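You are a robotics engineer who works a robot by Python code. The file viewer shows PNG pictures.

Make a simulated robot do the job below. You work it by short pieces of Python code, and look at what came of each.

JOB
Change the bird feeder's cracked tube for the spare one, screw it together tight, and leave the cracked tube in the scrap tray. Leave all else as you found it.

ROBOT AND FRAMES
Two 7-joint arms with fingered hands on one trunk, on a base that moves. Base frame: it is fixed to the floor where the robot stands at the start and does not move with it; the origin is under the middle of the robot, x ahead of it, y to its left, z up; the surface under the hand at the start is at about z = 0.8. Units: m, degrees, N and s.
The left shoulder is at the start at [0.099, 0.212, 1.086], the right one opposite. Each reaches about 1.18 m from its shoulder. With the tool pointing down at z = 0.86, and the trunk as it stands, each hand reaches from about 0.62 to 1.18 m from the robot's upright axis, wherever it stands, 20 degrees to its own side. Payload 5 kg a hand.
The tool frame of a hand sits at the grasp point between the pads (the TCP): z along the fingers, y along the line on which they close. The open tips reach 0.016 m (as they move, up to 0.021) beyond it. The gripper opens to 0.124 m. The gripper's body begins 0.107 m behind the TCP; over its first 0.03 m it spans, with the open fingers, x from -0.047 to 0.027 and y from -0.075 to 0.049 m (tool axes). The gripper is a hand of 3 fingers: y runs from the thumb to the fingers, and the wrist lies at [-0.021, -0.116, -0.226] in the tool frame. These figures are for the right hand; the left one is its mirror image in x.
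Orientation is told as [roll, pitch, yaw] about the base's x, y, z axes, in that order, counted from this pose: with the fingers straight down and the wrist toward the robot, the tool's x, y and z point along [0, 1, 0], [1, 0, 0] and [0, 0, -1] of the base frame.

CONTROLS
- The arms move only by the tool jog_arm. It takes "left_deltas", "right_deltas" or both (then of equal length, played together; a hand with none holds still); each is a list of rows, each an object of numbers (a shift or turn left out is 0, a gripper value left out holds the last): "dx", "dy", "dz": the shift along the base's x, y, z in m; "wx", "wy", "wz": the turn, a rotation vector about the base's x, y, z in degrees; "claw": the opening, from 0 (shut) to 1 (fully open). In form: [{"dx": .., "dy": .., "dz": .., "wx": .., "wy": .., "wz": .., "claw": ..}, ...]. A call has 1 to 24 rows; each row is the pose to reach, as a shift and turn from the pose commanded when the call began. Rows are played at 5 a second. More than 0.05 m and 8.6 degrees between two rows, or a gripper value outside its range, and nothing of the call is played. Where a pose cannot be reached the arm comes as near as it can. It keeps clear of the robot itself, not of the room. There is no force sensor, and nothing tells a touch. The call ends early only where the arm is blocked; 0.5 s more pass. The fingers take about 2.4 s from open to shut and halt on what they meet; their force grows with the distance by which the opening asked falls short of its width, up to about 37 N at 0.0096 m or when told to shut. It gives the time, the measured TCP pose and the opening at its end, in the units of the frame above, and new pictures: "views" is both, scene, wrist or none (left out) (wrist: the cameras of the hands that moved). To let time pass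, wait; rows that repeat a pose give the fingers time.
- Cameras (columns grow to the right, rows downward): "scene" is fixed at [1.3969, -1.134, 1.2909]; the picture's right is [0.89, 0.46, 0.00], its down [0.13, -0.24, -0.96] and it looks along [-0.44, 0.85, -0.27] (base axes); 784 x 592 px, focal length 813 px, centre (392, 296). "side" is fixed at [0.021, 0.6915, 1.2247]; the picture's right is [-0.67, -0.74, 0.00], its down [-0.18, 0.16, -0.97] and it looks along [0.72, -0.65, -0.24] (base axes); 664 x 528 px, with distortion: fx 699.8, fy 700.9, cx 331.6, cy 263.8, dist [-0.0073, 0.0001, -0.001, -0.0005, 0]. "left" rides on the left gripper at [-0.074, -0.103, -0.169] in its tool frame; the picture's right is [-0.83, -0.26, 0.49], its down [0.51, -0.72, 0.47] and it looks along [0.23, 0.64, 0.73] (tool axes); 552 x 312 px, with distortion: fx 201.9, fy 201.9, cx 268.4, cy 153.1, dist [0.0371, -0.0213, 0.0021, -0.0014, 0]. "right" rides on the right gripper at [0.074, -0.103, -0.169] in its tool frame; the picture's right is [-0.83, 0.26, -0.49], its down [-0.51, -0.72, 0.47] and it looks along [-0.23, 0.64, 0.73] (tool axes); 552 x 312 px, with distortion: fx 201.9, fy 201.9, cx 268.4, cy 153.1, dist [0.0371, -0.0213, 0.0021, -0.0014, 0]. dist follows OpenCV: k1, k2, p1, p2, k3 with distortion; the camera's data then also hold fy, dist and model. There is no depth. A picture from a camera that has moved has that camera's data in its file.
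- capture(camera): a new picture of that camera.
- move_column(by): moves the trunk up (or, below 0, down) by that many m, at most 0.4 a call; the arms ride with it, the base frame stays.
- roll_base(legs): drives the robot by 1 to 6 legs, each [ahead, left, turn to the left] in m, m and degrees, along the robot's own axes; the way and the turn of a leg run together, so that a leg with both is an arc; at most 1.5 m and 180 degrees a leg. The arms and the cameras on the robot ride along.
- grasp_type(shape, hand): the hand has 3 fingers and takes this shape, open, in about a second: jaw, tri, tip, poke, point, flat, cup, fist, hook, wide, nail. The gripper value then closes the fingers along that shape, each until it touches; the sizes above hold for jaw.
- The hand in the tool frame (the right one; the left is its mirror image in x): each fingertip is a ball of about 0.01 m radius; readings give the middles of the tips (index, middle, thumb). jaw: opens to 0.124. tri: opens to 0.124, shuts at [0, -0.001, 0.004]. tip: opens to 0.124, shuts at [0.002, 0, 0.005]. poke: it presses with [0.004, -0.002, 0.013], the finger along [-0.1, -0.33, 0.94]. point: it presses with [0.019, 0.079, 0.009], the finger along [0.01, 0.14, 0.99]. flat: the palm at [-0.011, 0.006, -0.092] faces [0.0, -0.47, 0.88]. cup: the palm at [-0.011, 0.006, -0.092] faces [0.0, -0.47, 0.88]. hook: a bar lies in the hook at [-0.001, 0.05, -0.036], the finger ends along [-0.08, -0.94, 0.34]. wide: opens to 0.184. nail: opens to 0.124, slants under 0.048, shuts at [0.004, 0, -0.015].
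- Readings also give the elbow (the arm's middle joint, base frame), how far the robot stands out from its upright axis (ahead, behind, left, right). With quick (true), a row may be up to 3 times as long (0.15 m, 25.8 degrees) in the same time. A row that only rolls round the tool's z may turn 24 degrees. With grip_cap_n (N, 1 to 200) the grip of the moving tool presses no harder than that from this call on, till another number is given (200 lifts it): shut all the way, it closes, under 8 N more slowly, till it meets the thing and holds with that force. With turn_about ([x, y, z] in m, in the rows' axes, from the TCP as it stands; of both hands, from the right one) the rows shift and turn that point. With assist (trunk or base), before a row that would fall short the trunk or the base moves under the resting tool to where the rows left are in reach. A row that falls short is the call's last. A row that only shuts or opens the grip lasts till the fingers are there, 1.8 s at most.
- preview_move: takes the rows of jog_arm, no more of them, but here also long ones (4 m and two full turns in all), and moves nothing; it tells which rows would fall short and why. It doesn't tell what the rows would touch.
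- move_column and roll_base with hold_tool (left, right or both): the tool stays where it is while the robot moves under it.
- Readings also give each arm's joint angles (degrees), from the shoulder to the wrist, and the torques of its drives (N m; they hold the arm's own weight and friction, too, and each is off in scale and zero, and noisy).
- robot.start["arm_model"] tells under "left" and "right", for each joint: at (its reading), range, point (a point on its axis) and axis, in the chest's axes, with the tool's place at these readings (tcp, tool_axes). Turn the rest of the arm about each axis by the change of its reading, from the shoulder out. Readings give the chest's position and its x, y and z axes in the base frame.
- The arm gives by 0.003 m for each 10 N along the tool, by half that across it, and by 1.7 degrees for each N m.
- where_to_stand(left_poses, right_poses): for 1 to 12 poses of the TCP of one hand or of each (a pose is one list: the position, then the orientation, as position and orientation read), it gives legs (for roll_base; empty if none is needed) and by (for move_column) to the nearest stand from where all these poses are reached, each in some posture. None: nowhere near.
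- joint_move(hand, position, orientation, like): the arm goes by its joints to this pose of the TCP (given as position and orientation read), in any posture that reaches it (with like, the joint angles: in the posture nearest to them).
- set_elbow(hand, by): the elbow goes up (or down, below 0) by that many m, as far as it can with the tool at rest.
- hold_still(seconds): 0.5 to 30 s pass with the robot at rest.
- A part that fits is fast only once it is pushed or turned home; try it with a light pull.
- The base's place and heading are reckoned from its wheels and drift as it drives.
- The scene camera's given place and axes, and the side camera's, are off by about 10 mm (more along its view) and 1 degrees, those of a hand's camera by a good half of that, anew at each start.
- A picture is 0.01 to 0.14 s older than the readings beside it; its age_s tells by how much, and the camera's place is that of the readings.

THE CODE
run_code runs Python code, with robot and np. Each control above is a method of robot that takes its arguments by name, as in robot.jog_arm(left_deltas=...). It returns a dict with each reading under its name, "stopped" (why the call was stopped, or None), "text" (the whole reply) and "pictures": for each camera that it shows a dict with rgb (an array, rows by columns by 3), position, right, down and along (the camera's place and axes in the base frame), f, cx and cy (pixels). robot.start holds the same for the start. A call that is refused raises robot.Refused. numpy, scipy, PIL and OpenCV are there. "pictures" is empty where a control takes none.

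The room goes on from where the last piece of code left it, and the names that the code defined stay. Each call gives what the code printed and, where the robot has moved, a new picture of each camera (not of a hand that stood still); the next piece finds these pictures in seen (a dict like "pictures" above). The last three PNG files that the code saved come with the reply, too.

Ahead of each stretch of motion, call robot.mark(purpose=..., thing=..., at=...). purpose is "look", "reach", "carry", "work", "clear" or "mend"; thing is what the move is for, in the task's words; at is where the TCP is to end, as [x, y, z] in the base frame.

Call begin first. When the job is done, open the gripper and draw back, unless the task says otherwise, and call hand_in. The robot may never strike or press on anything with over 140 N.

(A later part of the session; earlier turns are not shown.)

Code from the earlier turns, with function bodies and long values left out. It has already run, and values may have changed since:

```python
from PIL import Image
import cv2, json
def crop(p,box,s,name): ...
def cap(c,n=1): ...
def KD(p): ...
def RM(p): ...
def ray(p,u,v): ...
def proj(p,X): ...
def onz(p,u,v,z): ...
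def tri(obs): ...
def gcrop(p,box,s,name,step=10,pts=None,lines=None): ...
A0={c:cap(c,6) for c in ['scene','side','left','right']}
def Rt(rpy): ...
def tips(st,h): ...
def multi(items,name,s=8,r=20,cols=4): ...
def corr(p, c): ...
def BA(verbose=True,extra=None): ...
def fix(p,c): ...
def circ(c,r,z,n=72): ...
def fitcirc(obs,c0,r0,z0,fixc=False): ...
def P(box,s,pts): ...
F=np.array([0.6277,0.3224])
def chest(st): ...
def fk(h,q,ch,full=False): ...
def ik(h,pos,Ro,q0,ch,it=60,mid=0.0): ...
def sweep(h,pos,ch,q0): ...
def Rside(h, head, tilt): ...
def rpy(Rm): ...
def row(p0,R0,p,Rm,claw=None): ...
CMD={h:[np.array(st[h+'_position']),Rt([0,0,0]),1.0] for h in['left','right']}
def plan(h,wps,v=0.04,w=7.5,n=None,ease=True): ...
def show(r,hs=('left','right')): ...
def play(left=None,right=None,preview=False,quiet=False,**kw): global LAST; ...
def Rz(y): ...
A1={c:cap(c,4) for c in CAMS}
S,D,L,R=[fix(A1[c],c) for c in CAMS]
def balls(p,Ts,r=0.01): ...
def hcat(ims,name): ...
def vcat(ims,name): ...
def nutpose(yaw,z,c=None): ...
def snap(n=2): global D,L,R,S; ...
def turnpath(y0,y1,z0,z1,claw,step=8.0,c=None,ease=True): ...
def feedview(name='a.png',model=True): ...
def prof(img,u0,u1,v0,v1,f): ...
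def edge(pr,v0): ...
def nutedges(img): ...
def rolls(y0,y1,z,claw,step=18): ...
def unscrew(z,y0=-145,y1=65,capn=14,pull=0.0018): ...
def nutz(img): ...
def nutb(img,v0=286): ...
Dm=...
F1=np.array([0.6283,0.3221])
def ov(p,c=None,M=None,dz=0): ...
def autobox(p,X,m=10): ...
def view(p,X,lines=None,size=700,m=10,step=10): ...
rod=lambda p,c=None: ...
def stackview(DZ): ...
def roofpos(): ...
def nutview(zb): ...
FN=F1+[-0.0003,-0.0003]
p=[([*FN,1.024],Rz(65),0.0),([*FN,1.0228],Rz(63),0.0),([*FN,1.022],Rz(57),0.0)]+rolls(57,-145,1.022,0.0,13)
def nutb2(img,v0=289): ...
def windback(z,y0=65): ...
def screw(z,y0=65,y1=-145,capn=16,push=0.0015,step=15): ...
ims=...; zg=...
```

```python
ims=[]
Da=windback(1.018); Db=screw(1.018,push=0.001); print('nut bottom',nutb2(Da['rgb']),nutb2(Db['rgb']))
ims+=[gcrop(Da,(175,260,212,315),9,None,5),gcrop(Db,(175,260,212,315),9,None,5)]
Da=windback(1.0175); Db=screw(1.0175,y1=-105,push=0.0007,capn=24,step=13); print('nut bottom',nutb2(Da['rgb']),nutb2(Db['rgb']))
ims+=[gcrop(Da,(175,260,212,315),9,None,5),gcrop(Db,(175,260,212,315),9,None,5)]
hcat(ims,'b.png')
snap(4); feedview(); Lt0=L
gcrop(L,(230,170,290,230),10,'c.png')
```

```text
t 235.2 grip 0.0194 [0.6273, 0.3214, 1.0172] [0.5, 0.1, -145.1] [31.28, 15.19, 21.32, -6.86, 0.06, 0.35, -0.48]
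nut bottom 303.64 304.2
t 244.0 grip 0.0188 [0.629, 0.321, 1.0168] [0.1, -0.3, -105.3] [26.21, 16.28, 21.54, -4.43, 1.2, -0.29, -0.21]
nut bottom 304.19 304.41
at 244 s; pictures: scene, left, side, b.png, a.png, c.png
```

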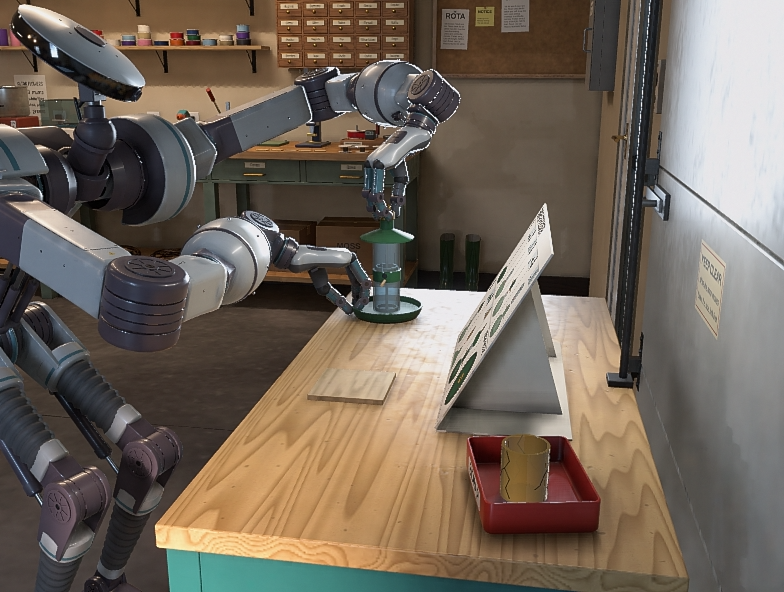

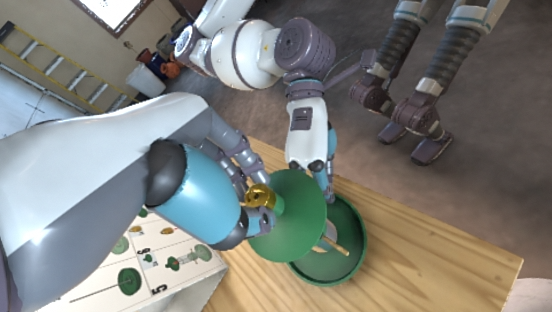

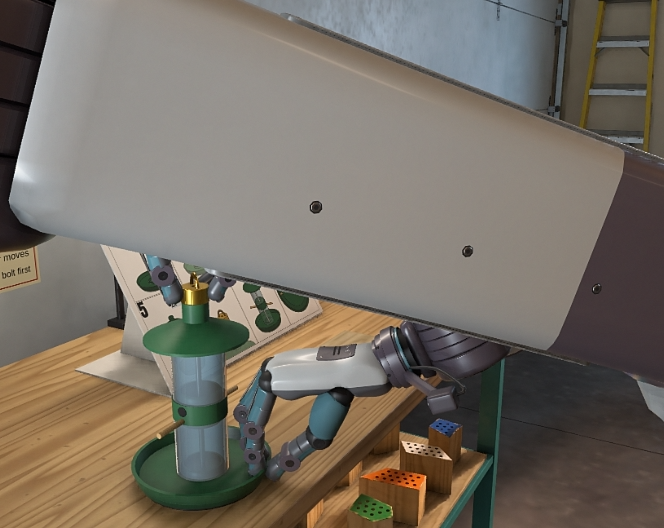

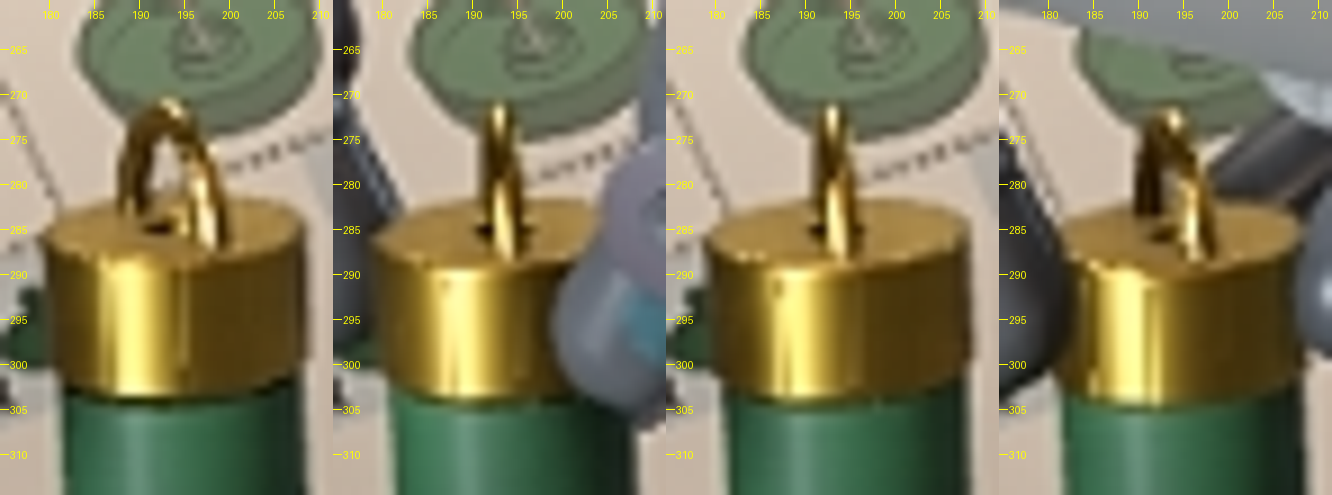

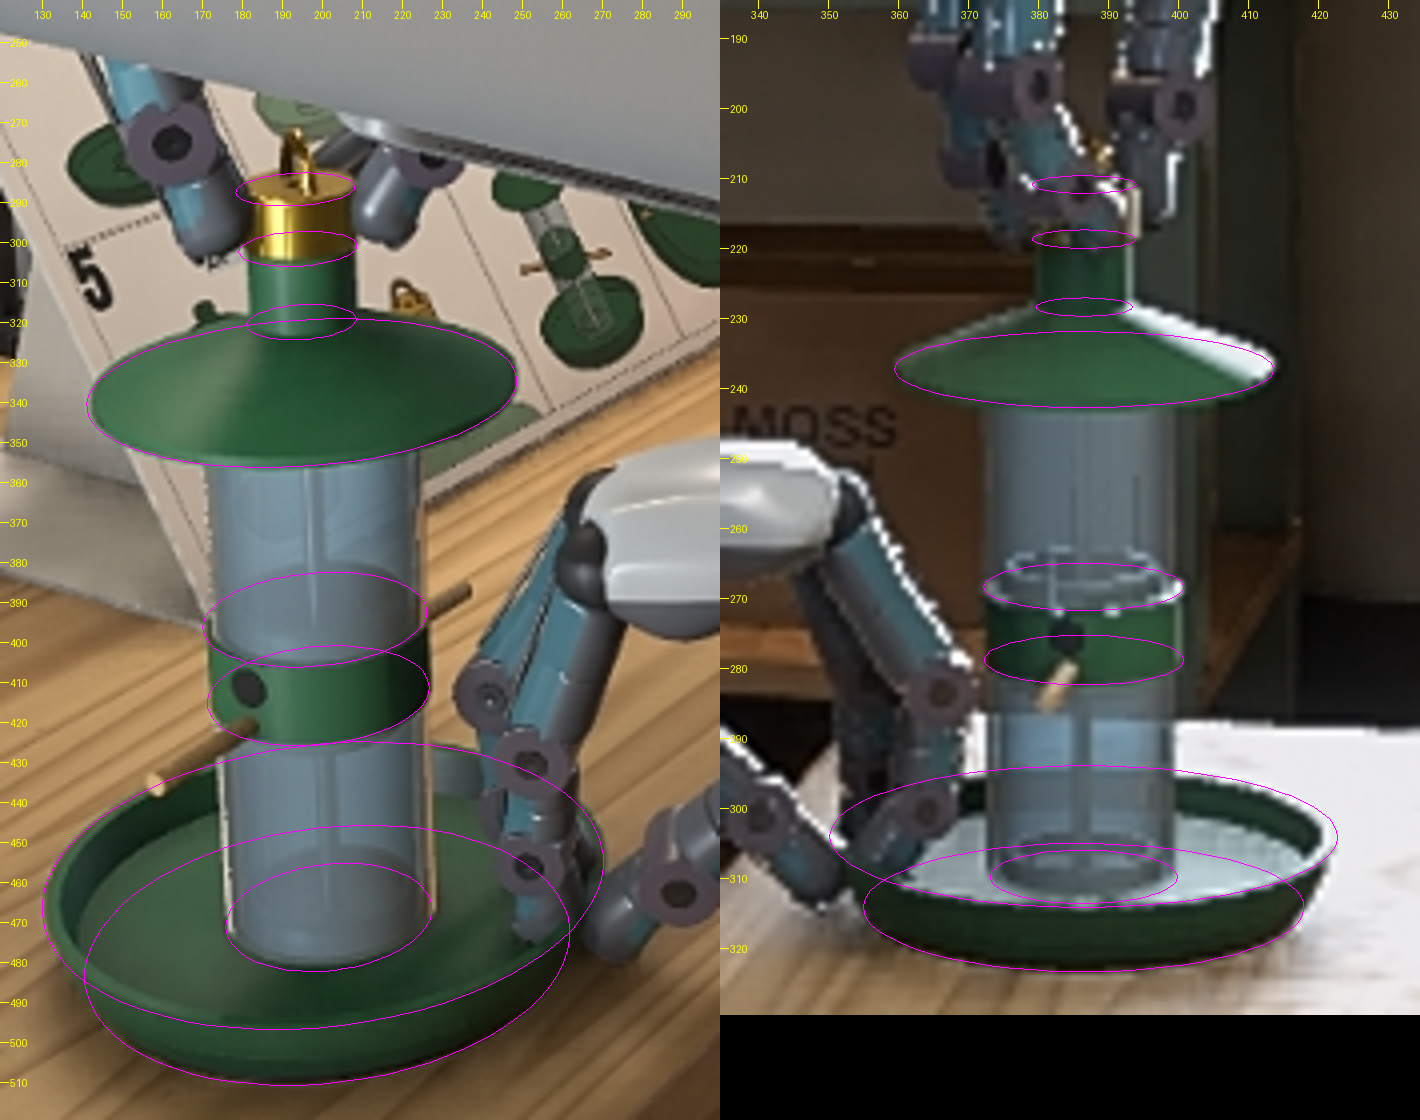

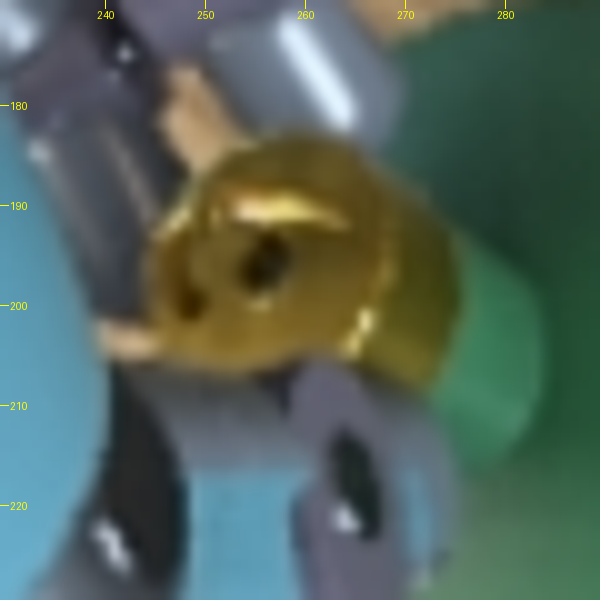

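```python
p=rolls(-105,-165,1.0168,0.0,8)
play(left=p,preview=True)
r=play(left=p,grip_cap_n=32)
snap(6); feedview(); print(nutb2(D['rgb']))
hcat([gcrop(A0['side'],(175,260,212,315),10,None,5),gcrop(D,(175,260,212,315),10,None,5),gcrop(Lt0,(235,175,280,215),9,None),gcrop(L,(235,175,280,215),9,None)],'b.png')
```

```text
9 rows: every row is in reach
left fingertips at the last pose, as now bent (base frame): [[0.607, 0.325, 1.012], [0.619, 0.302, 1.013], [0.65, 0.328, 1.014]]
t 246.1 stopped None chest [0.0829, 0.0006, 1.0975]
left [0.6284, 0.3205, 1.0176] [0.2, -0.4, -165.0] err mm [ 0.4 -1.3  0.8] rot [-0.3  0.3  0. ] w 0.0174 
   q [-18.2, 128.7, 58.4, 94.6, 141.2, -108.8, -124.6] tq [32.46, 10.8, 19.77, -5.24, 0.46, -0.5, -0.23] elb [0.3729, 0.5681, 1.2617] 
   tips [[-0.0071, 0.0197, 0.0054], [0.0156, 0.0146, 0.0036], [-0.0017, -0.0222, 0.0032]]
right [0.5721, 0.2777, 0.823] [0.2, -24.8, 40.0] err mm [2.3 0.4 0.1] rot [0.  0.3 0.1] w 0.0 
   q [112.5, 14.1, -93.5, 124.9, 15.2, -74.3, 79.1] tq [42.06, -1.56, 14.21, 2.5, -1.38, 0.3, -0.24] elb [0.5586, -0.2929, 0.9733] 
   tips [[0.0081, 0.007, 0.0036], [-0.0167, 0.0092, 0.0041], [-0.0001, -0.0103, 0.0031]]
304.73
at 246 s; pictures: scene, left, side, a.png, b.png
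```

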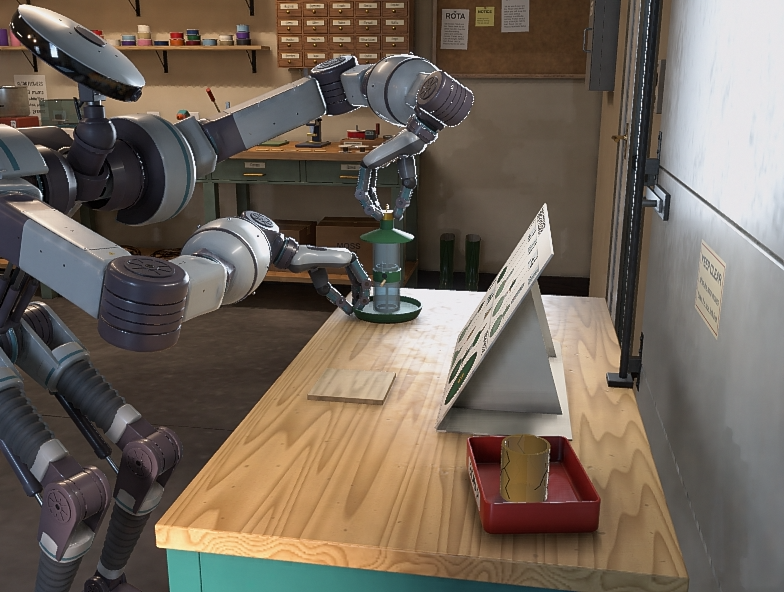

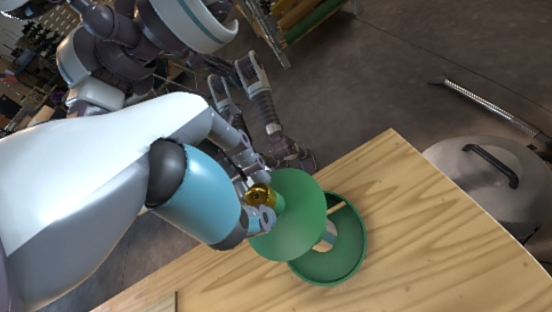

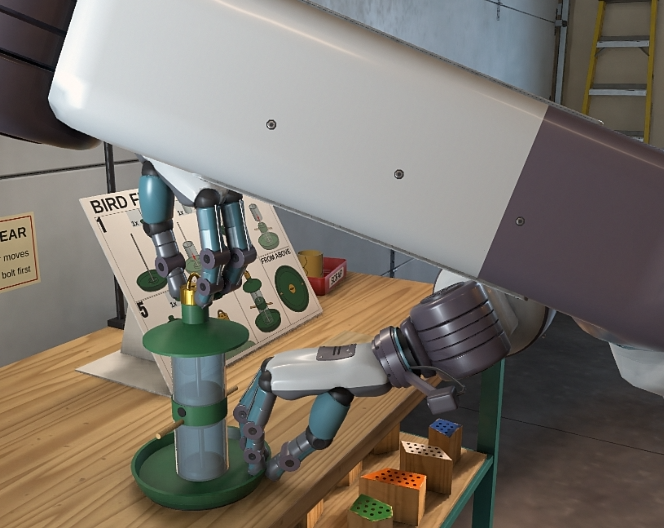

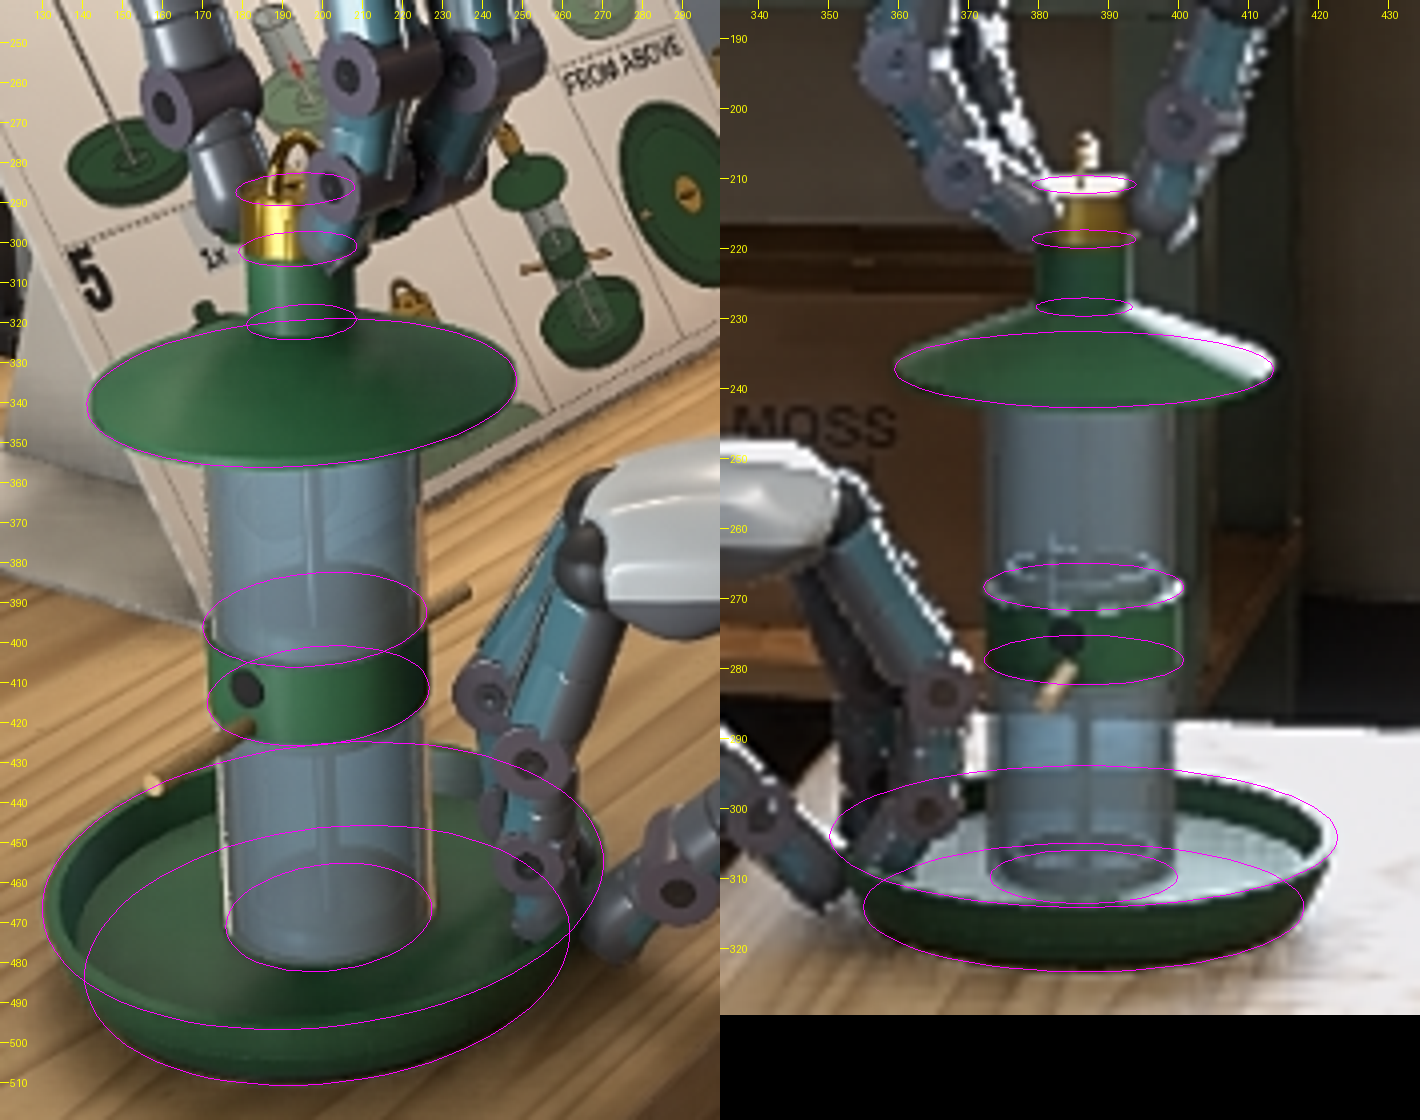

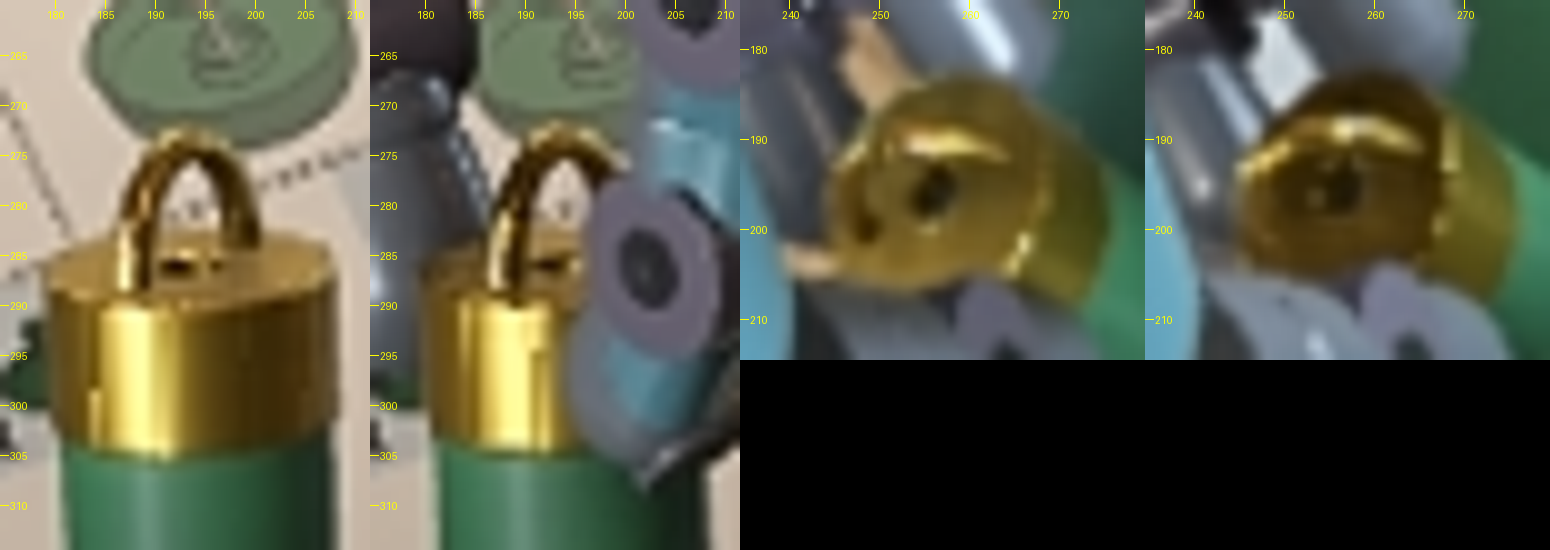

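```python
Da=windback(1.017,y0=-95)
p=[(*nutpose(-95,1.017,FN),0.0)]+rolls(-95,-135,1.017,0.0,6)
r=play(left=p,grip_cap_n=37)
snap(6); feedview(); print(nutb2(Da['rgb']),nutb2(D['rgb']))
hcat([gcrop(A0['side'],(175,260,212,315),11,None,5),gcrop(Da,(175,260,212,315),11,None,5),gcrop(D,(175,260,212,315),11,None,5)],'b.png')
```

```text
t 251.9 stopped None chest [0.0832, 0.0005, 1.0974]
left [0.6295, 0.321, 1.0174] [-0.1, -0.2, -134.7] err mm [ 1.5 -0.8  0.4] rot [-0.1  0.2  0.3] w 0.0182 
   q [-14.5, 123.3, 54.8, 95.9, 146.5, -95.3, -101.7] tq [30.82, 13.22, 20.97, -5.05, 0.59, -1.26, -0.19] elb [0.3359, 0.5973, 1.2506] 
   tips [[-0.0101, 0.02, 0.0054], [0.0153, 0.0143, 0.0039], [0.0003, -0.0222, 0.0035]]
right [0.572, 0.2776, 0.8231] [0.2, -24.7, 40.0] err mm [2.2 0.3 0.2] rot [-0.1  0.3  0.1] w 0.0 
   q [112.5, 14.1, -93.5, 125.0, 15.2, -74.3, 79.1] tq [41.27, 0.67, 14.9, 2.32, -1.71, 0.29, -0.19] elb [0.5586, -0.2929, 0.9733] 
   tips [[0.0081, 0.007, 0.0036], [-0.0167, 0.0092, 0.0041], [-0.0001, -0.0103, 0.0031]]
304.66 304.78
at 252 s; pictures: scene, left, side, a.png, b.png
```

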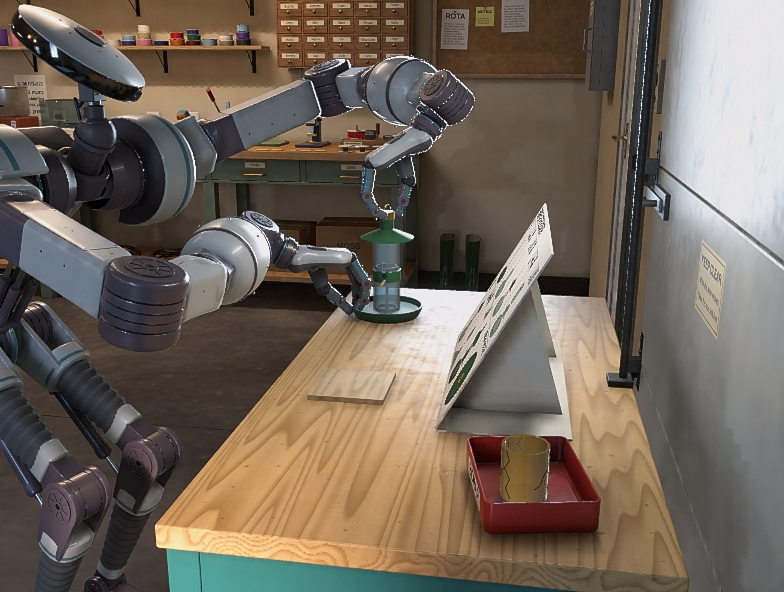

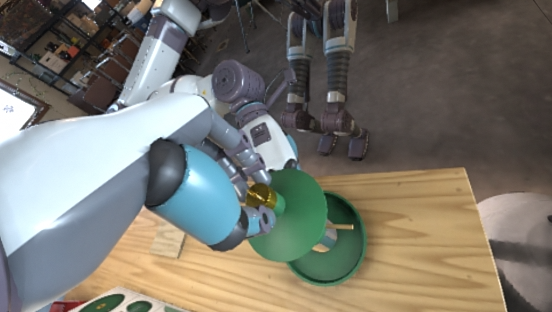

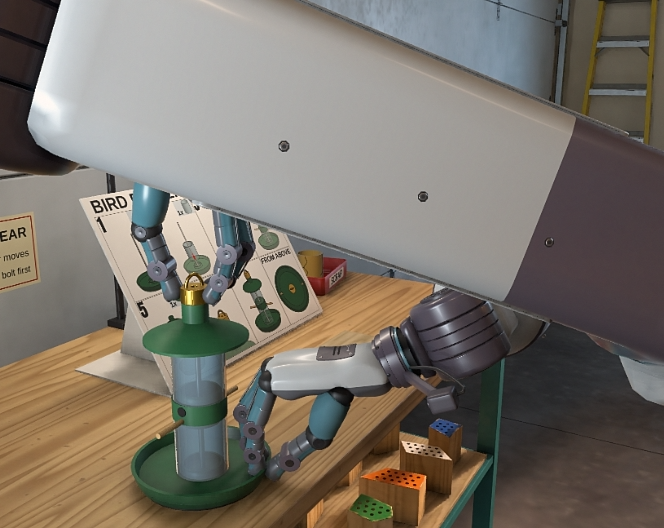

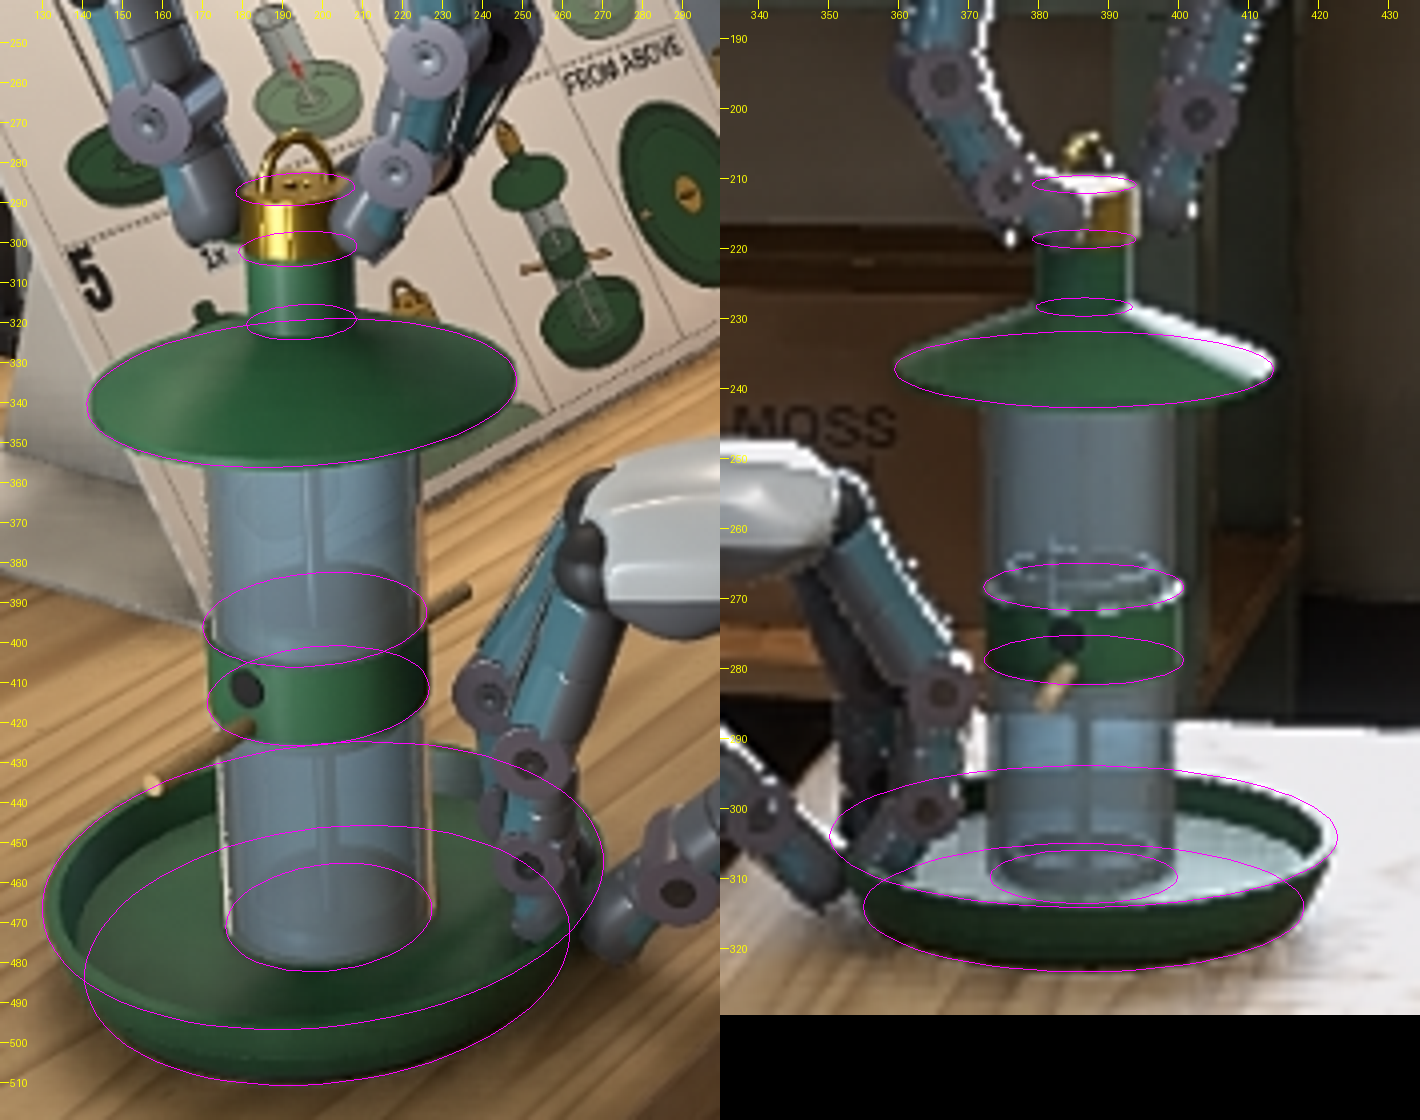

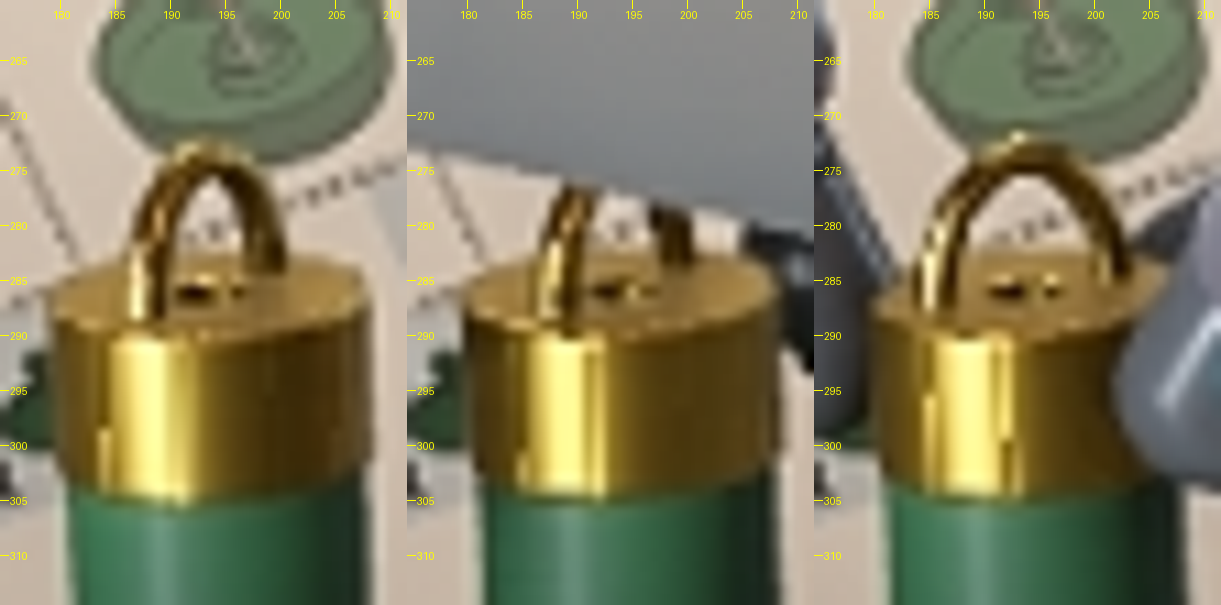

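```python
Lt1=L; Dt1=D; St1=S; Rt1=R
r=play(left=rolls(-135,-160,1.017,0.0,6))
snap(6); print(nutb2(D['rgb']),nutedges(D['rgb']),nutedges(A0['side']['rgb']))
hcat([gcrop(Dt1,(175,260,212,315),9,None,5),gcrop(D,(175,260,212,315),9,None,5),gcrop(Lt1,(235,175,280,215),10,None),gcrop(L,(235,175,280,215),10,None)],'b.png')
hcat([gcrop(St1,(372,195,402,225),13,None,5),gcrop(S,(372,195,402,225),13,None,5),gcrop(Rt1,(360,0,415,45),8,None),gcrop(R,(360,0,415,45),8,None)],'c.png')
```

```text
t 253.4 stopped None chest [0.0831, 0.0002, 1.0974]
left [0.6293, 0.3209, 1.0175] [0.2, 0.0, -159.8] err mm [ 1.3 -0.9  0.5] rot [-0.2 -0.1  0.2] w 0.0159 
   q [-17.3, 127.8, 57.4, 94.6, 142.6, -106.3, -120.8] tq [33.23, 10.42, 19.8, -6.02, -0.08, -1.56, -0.16] elb [0.3647, 0.5733, 1.2597] 
   tips [[-0.0106, 0.0191, 0.0051], [0.0151, 0.0129, 0.0039], [-0.0002, -0.0211, 0.0029]]
right [0.5718, 0.276, 0.8222] [0.2, -24.8, 40.0] err mm [ 2.  -1.3 -0.7] rot [0.  0.3 0.1] w 0.0 
   q [112.5, 14.0, -93.5, 124.9, 15.2, -74.3, 79.1] tq [41.28, 0.9, 13.49, 1.72, -1.49, 0.04, -0.3] elb [0.5586, -0.2929, 0.9733] 
   tips [[0.0081, 0.007, 0.0036], [-0.0167, 0.0092, 0.0041], [-0.0001, -0.0103, 0.0031]]
304.96 [np.float64(305.06), np.float64(357.22), np.float64(510.42)] [np.float64(305.29), np.float64(357.23), np.float64(511.19)]
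at 253 s; pictures: scene, left, side, b.png, c.png
```

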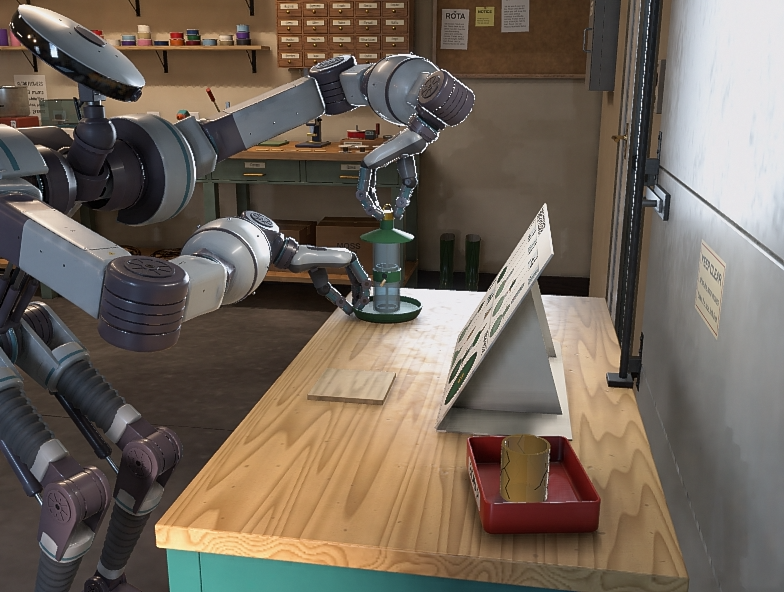

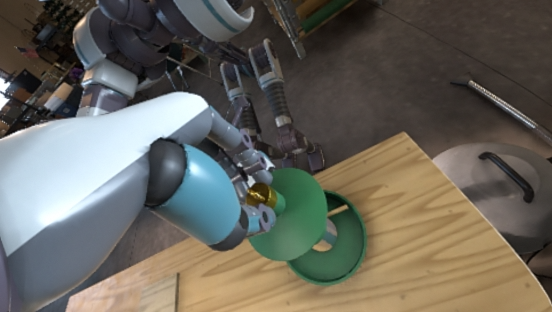

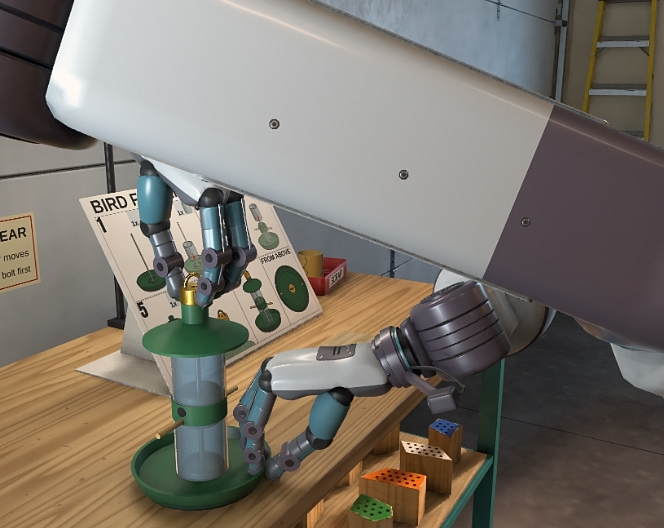

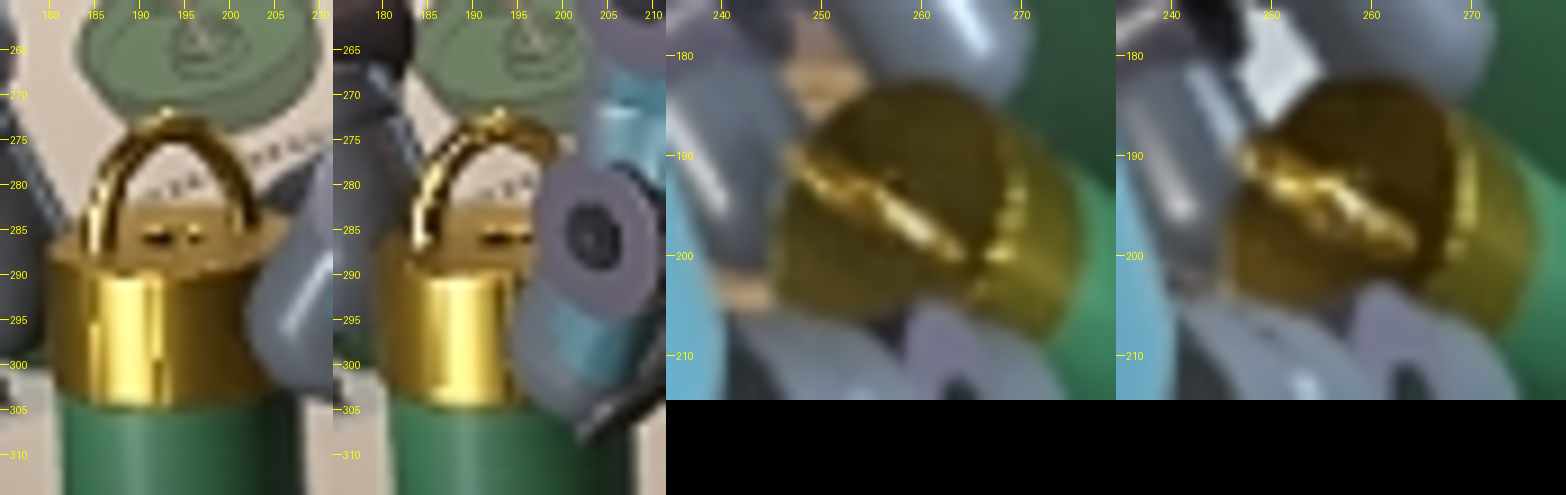

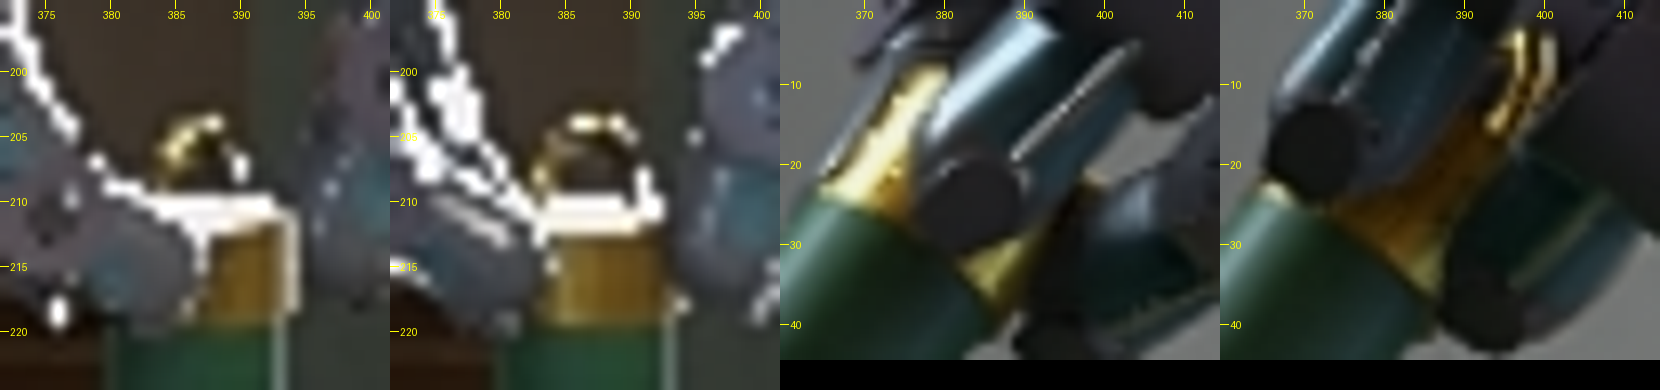

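```python
Da=windback(1.0168,y0=30)
r=play(left=[(*nutpose(30,1.0168,FN),0.0)]+rolls(30,-60,1.0168,0.0,10),grip_cap_n=32)
La=cap('left',5); Sa=cap('scene',5); Ra=cap('right',5)
print(nutb2(Da['rgb']),nutedges(Da['rgb']))
hcat([gcrop(Da,(175,260,212,315),9,None,5),gcrop(La,(235,175,280,215),10,None),gcrop(Sa,(372,195,402,225),13,None,5),gcrop(Ra,(360,0,415,45),8,None)],'b.png')
def loopview(p,c,z=1.0195):
    # top face of the nut, warped to a plan view with x to the right and y up
    g=np.linspace(-0.018,0.018,360); XX_,YY_=np.meshgrid(g,-g); P3=np.c_[c[0]+XX_.ravel(),c[1]+YY_.ravel(),np.full(XX_.size,z)]
    uv=proj(p,P3).reshape(360,360,2).astype(np.float32)
    return Image.fromarray(cv2.remap(p['rgb'],uv[...,0],uv[...,1],cv2.INTER_CUBIC))
hcat([loopview(fix(A1['left'],'left'),F),loopview(Lt1,F1),loopview(L,F1),loopview(fix(La,'left'),F1)],'a.png')
```

```text
t 261.4 stopped None chest [0.0831, 0.0002, 1.0951]
left [0.6301, 0.3223, 1.0162] [0.3, -0.1, -59.7] err mm [ 2.1  0.5 -0.6] rot [ 0.1 -0.3  0.3] w 0.0172 
   q [5.5, 107.8, 41.5, 114.4, 124.5, -58.5, -29.0] tq [24.5, 23.72, 22.77, -3.83, 0.65, 1.36, -0.28] elb [0.2129, 0.6618, 1.2173] 
   tips [[-0.0098, 0.0198, 0.0055], [0.0163, 0.0121, 0.0038], [-0.0035, -0.0211, 0.0028]]
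right [0.571, 0.2778, 0.8229] [0.2, -24.8, 39.8] err mm [ 1.2  0.5 -0. ] rot [ 0.   0.3 -0.1] w 0.0 
   q [112.6, 14.0, -93.4, 125.0, 15.4, -74.5, 79.1] tq [41.79, 0.6, 15.15, 0.84, -1.59, 0.05, -0.25] elb [0.5596, -0.2918, 0.9726] 
   tips [[0.0075, 0.0075, 0.0044], [-0.0167, 0.0092, 0.0041], [-0.0001, -0.0103, 0.0031]]
304.88 [np.float64(304.84), np.float64(357.19), np.float64(510.41)]
at 261 s; pictures: scene, left, side, b.png, a.png
```

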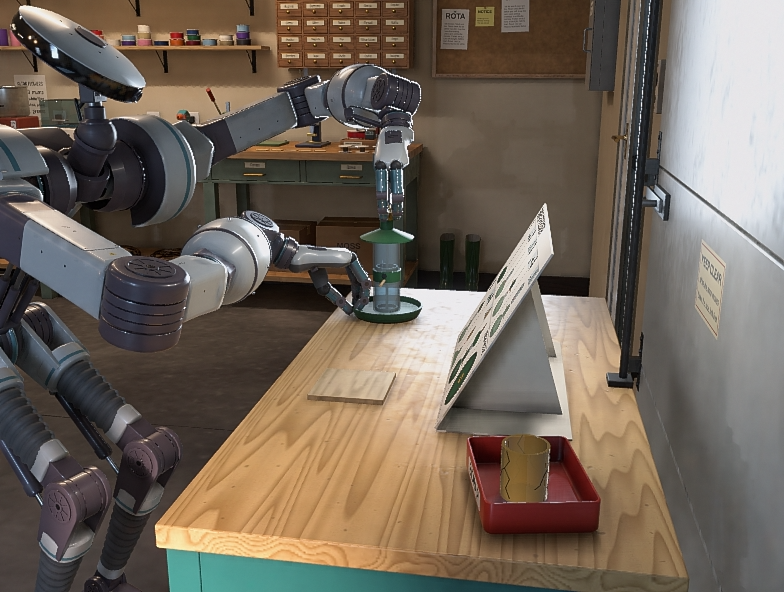

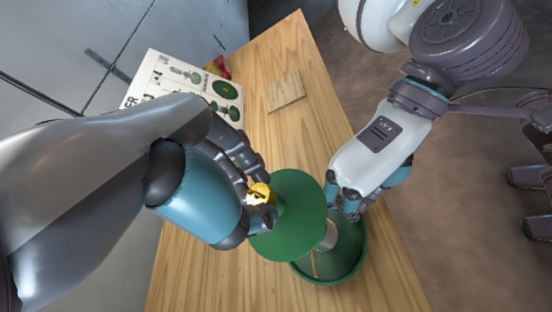

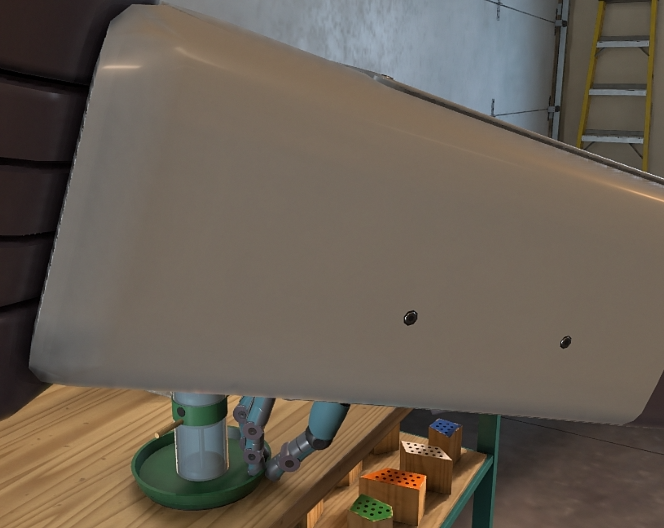

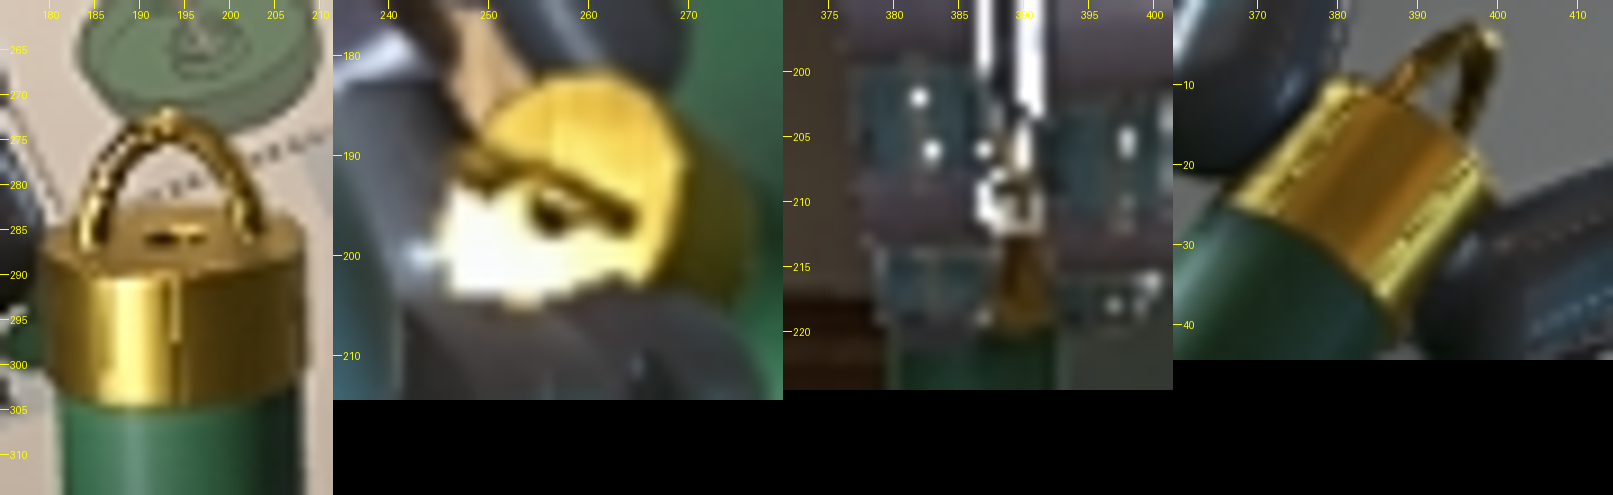

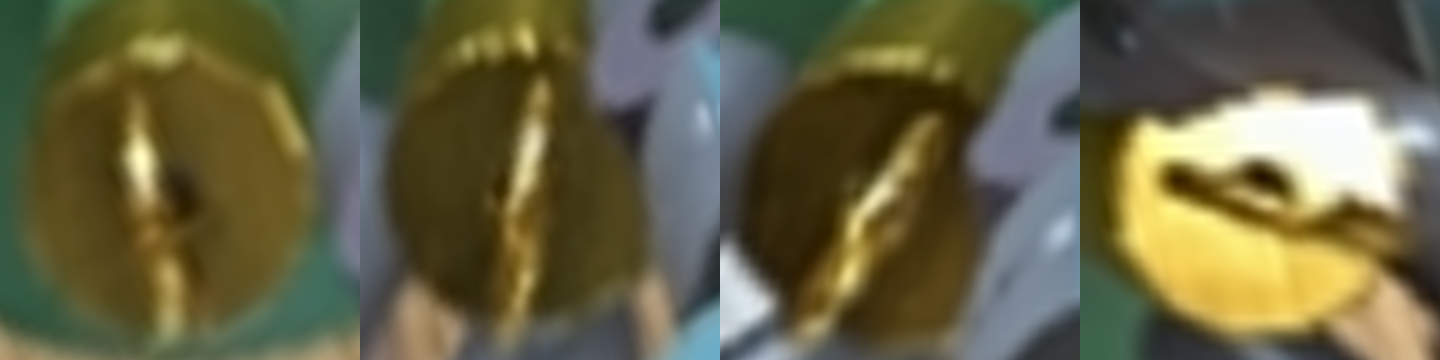

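```python
r=play(left=rolls(-60,-135,1.0168,0.0,8))
snap(6); print(nutb2(D['rgb']),nutedges(D['rgb']))
hcat([loopview(fix(La,'left'),F1),loopview(L,F1),gcrop(A0['side'],(175,260,212,315),8,None,5),gcrop(D,(175,260,212,315),8,None,5)],'b.png')
feedview()
```

```text
t 264.1 stopped None chest [0.083, -0.0002, 1.0963]
left [0.6265, 0.3175, 1.0195] [0.0, -0.2, -135.2] err mm [-1.5 -4.3  2.7] rot [-0.1  0.1 -0.2] w 0.0043 
   q [-14.0, 123.6, 54.4, 96.1, 146.9, -95.3, -102.0] tq [30.09, 10.54, 18.56, -9.26, -1.81, -1.43, -0.42] elb [0.3367, 0.5931, 1.2553] 
   tips [[-0.0053, 0.0047, 0.0023], [0.0165, 0.0086, 0.0048], [0.0082, -0.0022, -0.0011]]
right [0.572, 0.278, 0.829] [-0.3, -25.5, 40.0] err mm [2.2 0.7 6.1] rot [ 0.1 -0.6 -0.1] w 0.0005 
   q [113.0, 13.8, -93.2, 124.9, 15.3, -74.7, 78.9] tq [33.69, 2.99, 6.49, 4.17, 1.82, -0.84, -0.43] elb [0.5595, -0.2918, 0.9741] 
   tips [[0.0095, 0.0088, 0.0045], [-0.0153, 0.0112, 0.0044], [0.0002, -0.0085, 0.0033]]
303.42 [np.float64(303.1), np.float64(357.36), np.float64(508.74)]
at 264 s; pictures: scene, right, left, side, b.png, a.png
```

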